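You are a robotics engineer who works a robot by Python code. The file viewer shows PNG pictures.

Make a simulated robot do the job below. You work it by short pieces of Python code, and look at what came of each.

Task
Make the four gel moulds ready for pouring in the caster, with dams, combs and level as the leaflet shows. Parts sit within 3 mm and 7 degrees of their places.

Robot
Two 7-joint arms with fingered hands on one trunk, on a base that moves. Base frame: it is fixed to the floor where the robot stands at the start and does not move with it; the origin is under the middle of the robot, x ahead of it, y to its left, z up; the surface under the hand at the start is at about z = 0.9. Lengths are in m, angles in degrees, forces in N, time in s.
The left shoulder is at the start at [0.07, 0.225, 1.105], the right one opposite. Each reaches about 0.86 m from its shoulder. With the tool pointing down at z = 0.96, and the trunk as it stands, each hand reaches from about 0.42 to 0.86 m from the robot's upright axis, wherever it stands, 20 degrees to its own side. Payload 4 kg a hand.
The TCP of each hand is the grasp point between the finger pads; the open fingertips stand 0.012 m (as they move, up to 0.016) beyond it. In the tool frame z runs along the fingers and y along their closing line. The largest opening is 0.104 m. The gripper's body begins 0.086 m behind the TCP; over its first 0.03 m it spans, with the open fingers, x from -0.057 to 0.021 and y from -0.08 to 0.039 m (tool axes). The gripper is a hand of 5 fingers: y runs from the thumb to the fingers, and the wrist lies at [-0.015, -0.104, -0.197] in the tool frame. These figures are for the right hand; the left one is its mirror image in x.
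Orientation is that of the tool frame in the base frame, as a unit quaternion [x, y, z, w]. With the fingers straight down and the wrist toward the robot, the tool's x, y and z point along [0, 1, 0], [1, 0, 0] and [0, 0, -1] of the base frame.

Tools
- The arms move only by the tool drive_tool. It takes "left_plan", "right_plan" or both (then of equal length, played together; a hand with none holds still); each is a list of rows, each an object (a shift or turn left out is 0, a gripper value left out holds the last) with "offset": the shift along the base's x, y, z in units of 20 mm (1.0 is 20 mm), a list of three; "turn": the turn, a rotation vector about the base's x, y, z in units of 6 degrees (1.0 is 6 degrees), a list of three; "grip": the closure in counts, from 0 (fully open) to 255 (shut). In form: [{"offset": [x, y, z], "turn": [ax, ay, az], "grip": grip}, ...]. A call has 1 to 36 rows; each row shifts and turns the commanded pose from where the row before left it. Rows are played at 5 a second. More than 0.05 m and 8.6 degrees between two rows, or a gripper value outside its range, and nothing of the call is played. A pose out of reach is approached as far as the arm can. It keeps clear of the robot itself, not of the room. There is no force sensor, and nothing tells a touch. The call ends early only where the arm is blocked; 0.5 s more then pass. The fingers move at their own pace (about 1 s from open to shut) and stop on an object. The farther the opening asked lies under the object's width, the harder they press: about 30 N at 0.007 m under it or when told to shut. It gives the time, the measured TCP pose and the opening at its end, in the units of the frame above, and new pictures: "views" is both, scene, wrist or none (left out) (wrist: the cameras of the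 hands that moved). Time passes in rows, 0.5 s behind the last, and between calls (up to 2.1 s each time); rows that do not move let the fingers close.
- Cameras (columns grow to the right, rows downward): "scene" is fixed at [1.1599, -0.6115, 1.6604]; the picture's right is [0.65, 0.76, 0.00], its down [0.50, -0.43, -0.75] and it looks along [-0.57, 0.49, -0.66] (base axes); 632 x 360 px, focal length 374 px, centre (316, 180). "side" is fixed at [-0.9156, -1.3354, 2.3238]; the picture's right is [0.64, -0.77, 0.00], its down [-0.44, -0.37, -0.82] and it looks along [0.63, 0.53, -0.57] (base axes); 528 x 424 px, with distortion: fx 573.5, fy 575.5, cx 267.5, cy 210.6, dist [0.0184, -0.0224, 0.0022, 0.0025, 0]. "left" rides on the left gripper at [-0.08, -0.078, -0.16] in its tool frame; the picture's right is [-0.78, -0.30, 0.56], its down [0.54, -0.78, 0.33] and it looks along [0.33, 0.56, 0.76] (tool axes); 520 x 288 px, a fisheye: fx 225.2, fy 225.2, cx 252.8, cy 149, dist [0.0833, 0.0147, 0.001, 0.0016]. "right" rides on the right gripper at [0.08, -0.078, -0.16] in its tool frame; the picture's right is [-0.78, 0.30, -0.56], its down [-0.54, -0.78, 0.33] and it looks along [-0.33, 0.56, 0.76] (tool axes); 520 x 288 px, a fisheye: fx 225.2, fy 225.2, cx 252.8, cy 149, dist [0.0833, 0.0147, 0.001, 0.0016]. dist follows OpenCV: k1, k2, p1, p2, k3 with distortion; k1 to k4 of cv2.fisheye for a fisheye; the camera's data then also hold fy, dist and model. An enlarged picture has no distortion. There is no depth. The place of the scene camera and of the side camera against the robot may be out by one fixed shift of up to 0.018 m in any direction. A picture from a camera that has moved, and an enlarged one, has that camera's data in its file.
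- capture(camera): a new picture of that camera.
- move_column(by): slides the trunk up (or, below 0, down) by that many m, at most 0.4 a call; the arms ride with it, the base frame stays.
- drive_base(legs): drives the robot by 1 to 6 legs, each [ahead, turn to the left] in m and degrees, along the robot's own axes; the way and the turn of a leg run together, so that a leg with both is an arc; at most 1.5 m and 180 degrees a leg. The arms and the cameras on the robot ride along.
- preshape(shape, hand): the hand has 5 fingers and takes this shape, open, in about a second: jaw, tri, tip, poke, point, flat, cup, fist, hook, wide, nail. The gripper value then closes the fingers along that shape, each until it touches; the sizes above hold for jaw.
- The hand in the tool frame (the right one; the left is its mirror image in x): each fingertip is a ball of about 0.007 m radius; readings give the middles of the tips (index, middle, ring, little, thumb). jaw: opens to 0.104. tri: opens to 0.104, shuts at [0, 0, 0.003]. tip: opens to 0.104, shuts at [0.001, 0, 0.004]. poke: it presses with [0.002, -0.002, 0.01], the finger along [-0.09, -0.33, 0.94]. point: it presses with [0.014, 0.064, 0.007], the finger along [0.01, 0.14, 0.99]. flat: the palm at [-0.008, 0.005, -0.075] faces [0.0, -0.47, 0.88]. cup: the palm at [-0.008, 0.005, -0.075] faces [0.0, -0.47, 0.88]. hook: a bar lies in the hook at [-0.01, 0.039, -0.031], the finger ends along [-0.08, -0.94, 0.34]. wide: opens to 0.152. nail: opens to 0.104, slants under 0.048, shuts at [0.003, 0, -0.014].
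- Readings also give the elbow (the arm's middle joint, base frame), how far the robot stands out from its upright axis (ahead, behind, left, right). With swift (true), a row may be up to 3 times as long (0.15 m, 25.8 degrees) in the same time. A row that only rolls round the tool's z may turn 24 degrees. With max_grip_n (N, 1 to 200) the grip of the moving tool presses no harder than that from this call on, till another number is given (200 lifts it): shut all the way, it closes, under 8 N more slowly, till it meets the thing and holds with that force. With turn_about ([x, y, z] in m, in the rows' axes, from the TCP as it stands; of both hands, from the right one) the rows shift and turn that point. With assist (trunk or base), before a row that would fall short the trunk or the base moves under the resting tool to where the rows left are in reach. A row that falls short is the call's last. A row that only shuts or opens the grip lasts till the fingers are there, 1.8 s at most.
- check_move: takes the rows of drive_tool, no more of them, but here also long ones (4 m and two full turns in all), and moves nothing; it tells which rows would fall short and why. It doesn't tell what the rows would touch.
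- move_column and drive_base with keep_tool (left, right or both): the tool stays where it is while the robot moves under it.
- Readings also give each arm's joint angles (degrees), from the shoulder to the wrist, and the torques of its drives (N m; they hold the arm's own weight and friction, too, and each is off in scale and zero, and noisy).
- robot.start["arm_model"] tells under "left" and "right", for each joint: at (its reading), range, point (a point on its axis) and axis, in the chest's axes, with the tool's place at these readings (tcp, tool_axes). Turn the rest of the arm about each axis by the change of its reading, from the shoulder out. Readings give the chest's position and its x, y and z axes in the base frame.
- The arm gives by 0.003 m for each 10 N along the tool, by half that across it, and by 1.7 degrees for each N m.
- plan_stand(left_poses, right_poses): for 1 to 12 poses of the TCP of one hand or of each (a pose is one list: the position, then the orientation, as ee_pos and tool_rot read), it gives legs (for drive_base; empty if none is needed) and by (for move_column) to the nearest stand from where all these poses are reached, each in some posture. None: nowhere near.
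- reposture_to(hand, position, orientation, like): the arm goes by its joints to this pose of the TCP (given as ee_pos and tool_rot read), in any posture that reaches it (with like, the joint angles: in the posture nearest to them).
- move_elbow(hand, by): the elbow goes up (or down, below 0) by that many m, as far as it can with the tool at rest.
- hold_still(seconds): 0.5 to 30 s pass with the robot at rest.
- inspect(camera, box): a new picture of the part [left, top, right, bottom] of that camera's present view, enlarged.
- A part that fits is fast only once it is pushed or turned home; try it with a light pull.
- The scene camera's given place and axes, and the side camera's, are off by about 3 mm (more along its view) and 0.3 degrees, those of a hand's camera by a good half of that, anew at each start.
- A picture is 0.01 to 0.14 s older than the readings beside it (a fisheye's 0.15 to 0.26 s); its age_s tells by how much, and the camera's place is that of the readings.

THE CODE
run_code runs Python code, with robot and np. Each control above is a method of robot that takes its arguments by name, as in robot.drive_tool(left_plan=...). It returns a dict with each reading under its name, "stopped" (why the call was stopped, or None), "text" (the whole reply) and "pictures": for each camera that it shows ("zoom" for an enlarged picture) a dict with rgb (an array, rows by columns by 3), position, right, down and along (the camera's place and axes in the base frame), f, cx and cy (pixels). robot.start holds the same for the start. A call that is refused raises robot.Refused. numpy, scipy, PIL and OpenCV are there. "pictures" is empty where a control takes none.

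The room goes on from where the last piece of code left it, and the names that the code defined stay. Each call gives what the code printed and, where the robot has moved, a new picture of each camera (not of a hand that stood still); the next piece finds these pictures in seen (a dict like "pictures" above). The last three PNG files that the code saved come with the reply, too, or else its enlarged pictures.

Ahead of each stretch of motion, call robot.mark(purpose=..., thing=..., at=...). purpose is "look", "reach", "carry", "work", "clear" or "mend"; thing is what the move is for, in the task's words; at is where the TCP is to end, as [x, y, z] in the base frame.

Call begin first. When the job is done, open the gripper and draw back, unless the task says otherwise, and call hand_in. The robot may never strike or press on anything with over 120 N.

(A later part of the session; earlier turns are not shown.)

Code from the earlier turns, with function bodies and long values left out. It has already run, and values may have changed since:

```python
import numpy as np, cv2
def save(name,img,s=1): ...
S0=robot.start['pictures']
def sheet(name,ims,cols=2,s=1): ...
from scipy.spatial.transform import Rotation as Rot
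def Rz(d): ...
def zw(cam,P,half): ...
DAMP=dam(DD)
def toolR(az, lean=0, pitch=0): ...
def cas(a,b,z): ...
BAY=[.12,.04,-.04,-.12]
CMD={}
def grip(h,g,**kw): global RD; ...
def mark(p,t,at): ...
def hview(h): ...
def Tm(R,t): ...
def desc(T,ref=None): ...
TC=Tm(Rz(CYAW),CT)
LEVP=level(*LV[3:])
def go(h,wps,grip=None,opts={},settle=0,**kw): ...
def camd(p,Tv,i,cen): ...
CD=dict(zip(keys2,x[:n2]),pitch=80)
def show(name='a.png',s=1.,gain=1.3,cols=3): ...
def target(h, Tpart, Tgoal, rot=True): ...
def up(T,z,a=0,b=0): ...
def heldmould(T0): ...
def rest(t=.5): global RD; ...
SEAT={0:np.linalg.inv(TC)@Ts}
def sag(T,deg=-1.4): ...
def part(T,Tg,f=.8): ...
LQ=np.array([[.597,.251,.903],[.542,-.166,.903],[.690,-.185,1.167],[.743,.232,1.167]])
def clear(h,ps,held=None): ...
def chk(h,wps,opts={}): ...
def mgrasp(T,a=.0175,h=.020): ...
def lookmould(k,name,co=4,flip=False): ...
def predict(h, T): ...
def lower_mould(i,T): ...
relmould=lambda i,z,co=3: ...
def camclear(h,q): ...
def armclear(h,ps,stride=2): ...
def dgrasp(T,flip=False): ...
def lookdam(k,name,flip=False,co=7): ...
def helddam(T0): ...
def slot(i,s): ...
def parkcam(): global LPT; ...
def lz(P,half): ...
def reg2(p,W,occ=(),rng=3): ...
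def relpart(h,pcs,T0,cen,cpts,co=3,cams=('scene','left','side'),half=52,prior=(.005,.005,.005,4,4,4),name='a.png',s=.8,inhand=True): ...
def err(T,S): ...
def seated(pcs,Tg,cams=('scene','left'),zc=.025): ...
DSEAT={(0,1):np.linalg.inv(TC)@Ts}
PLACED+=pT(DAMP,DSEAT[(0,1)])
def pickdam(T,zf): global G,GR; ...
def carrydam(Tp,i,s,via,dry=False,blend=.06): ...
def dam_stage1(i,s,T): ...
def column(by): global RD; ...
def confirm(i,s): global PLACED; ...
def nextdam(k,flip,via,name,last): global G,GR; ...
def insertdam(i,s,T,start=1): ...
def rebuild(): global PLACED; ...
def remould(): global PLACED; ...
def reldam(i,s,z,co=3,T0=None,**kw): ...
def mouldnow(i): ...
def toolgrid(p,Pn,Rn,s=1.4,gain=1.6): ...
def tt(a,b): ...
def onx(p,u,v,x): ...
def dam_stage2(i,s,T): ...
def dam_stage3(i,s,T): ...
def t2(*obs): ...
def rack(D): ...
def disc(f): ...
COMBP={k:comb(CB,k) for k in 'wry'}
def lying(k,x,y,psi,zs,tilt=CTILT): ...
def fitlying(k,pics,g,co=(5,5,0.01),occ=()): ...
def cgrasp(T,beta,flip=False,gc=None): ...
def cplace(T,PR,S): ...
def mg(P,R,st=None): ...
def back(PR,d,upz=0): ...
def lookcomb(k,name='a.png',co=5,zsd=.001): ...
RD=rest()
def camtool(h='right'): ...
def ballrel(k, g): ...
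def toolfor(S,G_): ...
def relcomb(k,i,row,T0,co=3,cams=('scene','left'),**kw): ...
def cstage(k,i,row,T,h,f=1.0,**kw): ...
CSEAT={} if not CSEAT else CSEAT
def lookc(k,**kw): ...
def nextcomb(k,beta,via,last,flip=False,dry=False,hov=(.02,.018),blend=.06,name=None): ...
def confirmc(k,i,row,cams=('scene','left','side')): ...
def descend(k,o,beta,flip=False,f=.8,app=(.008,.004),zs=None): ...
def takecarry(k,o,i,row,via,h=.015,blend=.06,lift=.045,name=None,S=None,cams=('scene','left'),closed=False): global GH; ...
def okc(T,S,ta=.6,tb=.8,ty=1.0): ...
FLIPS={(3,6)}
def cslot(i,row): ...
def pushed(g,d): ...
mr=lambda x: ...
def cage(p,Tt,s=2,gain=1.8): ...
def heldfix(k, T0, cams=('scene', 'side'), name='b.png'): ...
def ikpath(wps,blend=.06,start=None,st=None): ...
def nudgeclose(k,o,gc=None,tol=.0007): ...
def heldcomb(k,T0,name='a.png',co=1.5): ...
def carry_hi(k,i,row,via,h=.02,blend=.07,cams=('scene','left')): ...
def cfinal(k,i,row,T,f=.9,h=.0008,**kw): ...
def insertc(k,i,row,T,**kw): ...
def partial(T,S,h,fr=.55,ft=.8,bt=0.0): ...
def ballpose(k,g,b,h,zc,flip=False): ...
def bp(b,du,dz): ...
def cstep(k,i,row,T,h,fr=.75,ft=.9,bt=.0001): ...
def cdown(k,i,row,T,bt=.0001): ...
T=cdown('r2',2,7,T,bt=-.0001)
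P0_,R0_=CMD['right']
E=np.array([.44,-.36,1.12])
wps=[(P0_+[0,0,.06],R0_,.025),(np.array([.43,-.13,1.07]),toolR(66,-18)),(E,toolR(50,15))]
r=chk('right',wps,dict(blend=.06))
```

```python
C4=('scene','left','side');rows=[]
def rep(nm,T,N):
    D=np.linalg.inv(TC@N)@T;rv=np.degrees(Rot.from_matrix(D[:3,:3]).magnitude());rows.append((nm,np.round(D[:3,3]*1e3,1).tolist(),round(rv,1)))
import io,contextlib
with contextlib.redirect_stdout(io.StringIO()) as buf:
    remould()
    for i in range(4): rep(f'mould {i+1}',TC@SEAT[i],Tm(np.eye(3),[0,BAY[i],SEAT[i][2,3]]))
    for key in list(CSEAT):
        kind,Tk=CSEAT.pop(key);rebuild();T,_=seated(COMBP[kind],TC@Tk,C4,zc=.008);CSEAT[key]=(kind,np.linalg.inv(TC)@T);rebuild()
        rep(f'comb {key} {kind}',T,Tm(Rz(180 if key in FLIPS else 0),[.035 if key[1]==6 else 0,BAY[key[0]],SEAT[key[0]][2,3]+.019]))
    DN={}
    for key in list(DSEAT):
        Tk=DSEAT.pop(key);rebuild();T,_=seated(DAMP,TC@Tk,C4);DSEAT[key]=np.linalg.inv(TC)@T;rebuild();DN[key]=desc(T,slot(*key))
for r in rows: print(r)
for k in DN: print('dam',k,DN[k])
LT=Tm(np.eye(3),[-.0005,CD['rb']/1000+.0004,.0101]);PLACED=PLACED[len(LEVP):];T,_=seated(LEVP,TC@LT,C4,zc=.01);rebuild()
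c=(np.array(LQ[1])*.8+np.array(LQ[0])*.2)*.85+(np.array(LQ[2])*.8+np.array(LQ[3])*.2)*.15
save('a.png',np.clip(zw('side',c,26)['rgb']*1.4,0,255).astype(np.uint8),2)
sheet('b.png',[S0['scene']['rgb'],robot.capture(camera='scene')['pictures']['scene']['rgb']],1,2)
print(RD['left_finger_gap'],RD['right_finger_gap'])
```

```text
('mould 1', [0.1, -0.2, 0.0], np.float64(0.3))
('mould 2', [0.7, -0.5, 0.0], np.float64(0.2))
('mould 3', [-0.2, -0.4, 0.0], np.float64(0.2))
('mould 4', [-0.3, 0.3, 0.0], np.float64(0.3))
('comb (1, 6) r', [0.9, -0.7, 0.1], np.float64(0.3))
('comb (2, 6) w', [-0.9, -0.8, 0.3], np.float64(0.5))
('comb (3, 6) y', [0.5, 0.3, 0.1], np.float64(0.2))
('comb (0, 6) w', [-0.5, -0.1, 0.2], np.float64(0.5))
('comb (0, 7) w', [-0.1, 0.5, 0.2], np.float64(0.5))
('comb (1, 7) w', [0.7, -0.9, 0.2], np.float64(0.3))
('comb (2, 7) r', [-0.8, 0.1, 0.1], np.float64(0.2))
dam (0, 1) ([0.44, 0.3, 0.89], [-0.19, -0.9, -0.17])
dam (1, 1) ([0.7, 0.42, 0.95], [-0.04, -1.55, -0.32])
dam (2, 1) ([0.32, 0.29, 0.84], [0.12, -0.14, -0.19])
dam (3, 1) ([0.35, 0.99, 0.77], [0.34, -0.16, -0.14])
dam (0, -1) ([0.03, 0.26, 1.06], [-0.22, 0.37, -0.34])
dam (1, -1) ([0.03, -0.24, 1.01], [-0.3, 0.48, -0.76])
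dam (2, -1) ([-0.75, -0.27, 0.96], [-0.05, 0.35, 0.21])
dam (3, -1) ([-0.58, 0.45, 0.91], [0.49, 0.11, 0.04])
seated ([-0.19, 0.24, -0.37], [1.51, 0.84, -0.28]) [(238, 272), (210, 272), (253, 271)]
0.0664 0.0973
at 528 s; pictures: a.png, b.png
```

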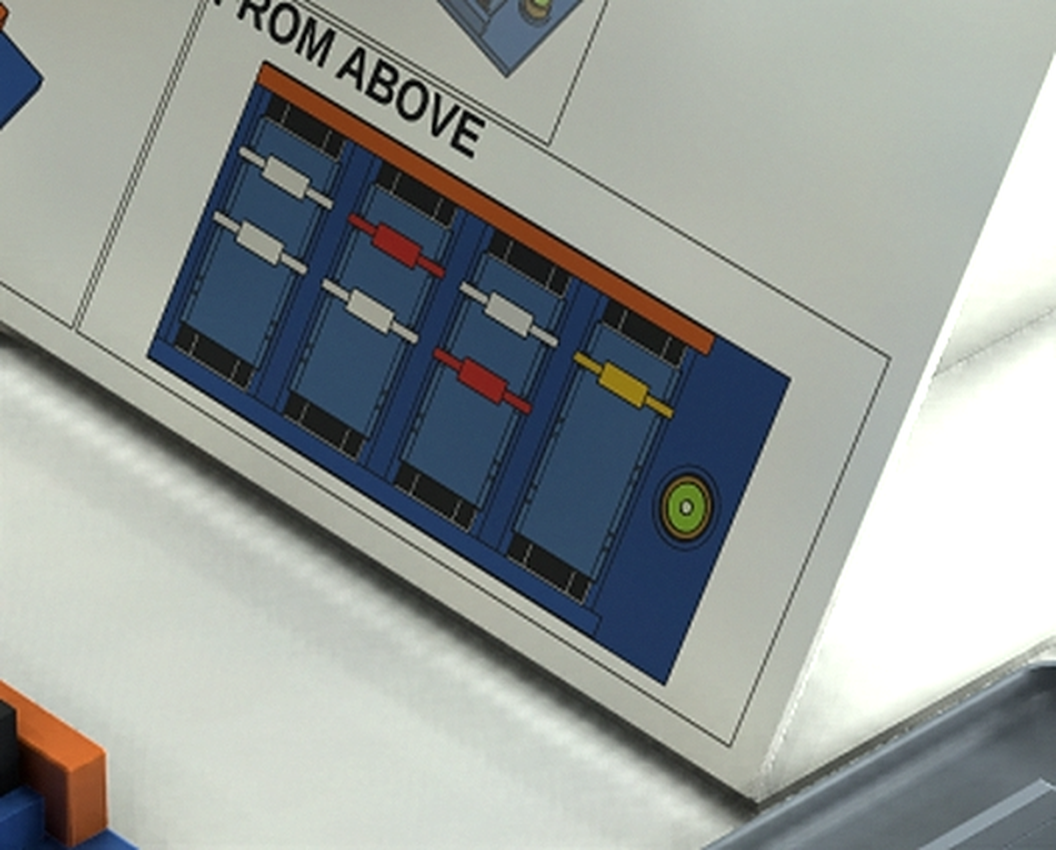

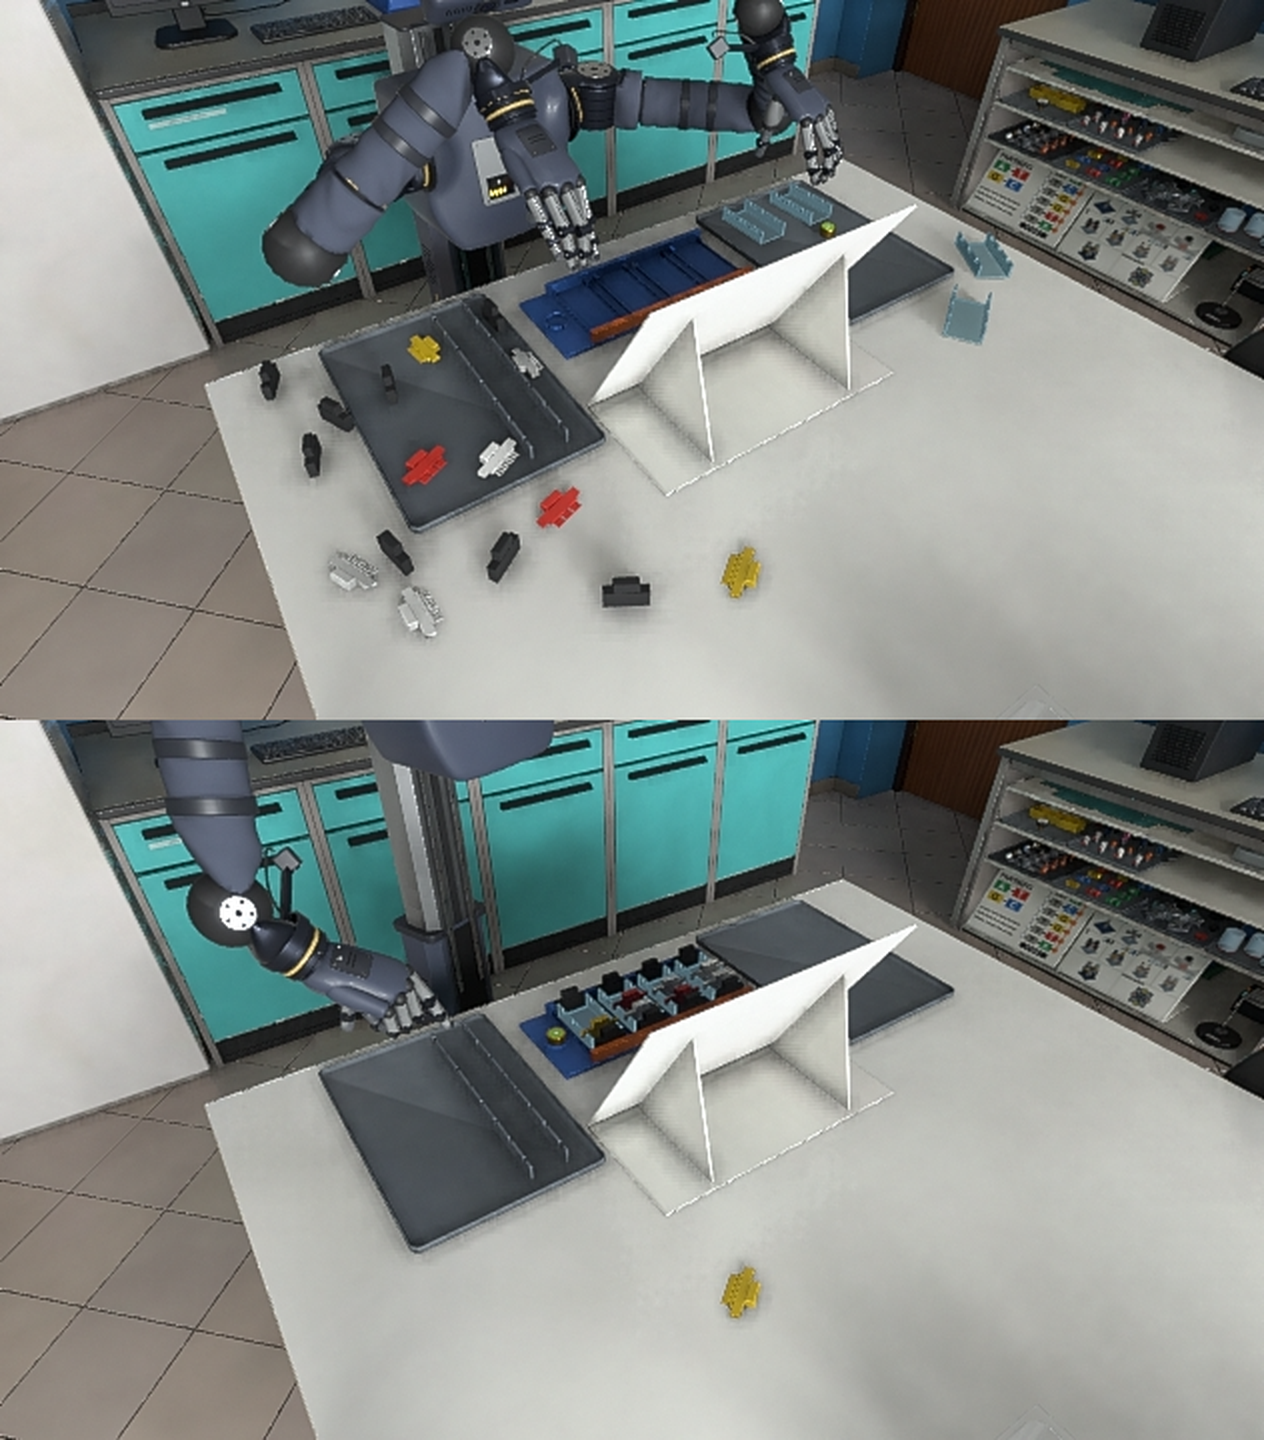

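```python
mark('clear','hands',CMD['left'][0]);grip('left',0);print(RD['left_finger_gap'],RD['right_finger_gap'])
```

```text
left t 533.6 stop None P [0.366  0.4505 1.3645] err [0.6 0.6 3.7] [ 0.36 -0.07  0.06] gap 0.0959 q [70.0, 61.5, -37.0, 88.7, 113.9, -107.0, -54.8] chest 1.4328
[[-8.2, 57.6, 3.4], [8.5, 58.6, 3.6], [24.8, -6.9, -53.9], [35.7, -8.7, -62.2], [-0.1, -59.0, 0.6]]
0.0959 0.0973
at 534 s; pictures: scene, left, side
```

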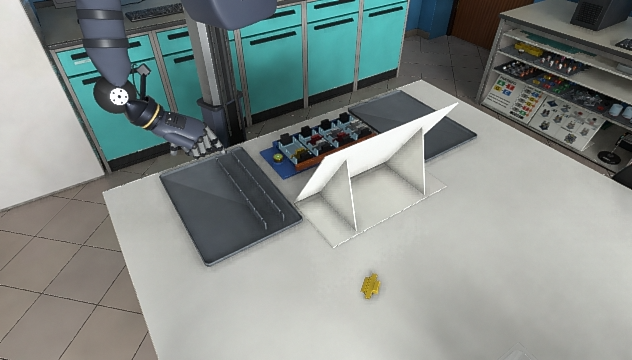

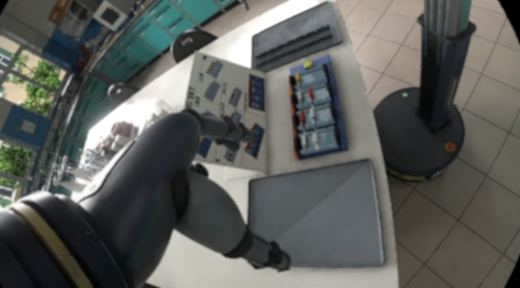

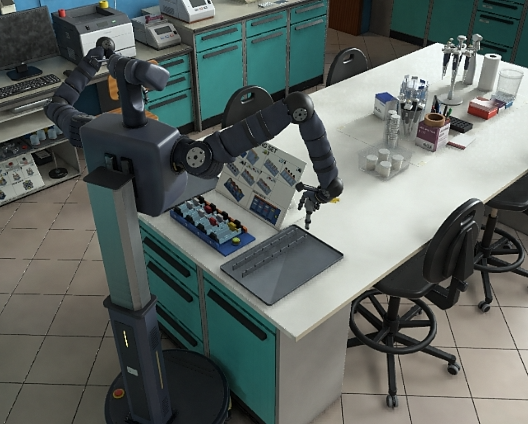

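Request:
hand_in()

```text
Handed in.
```

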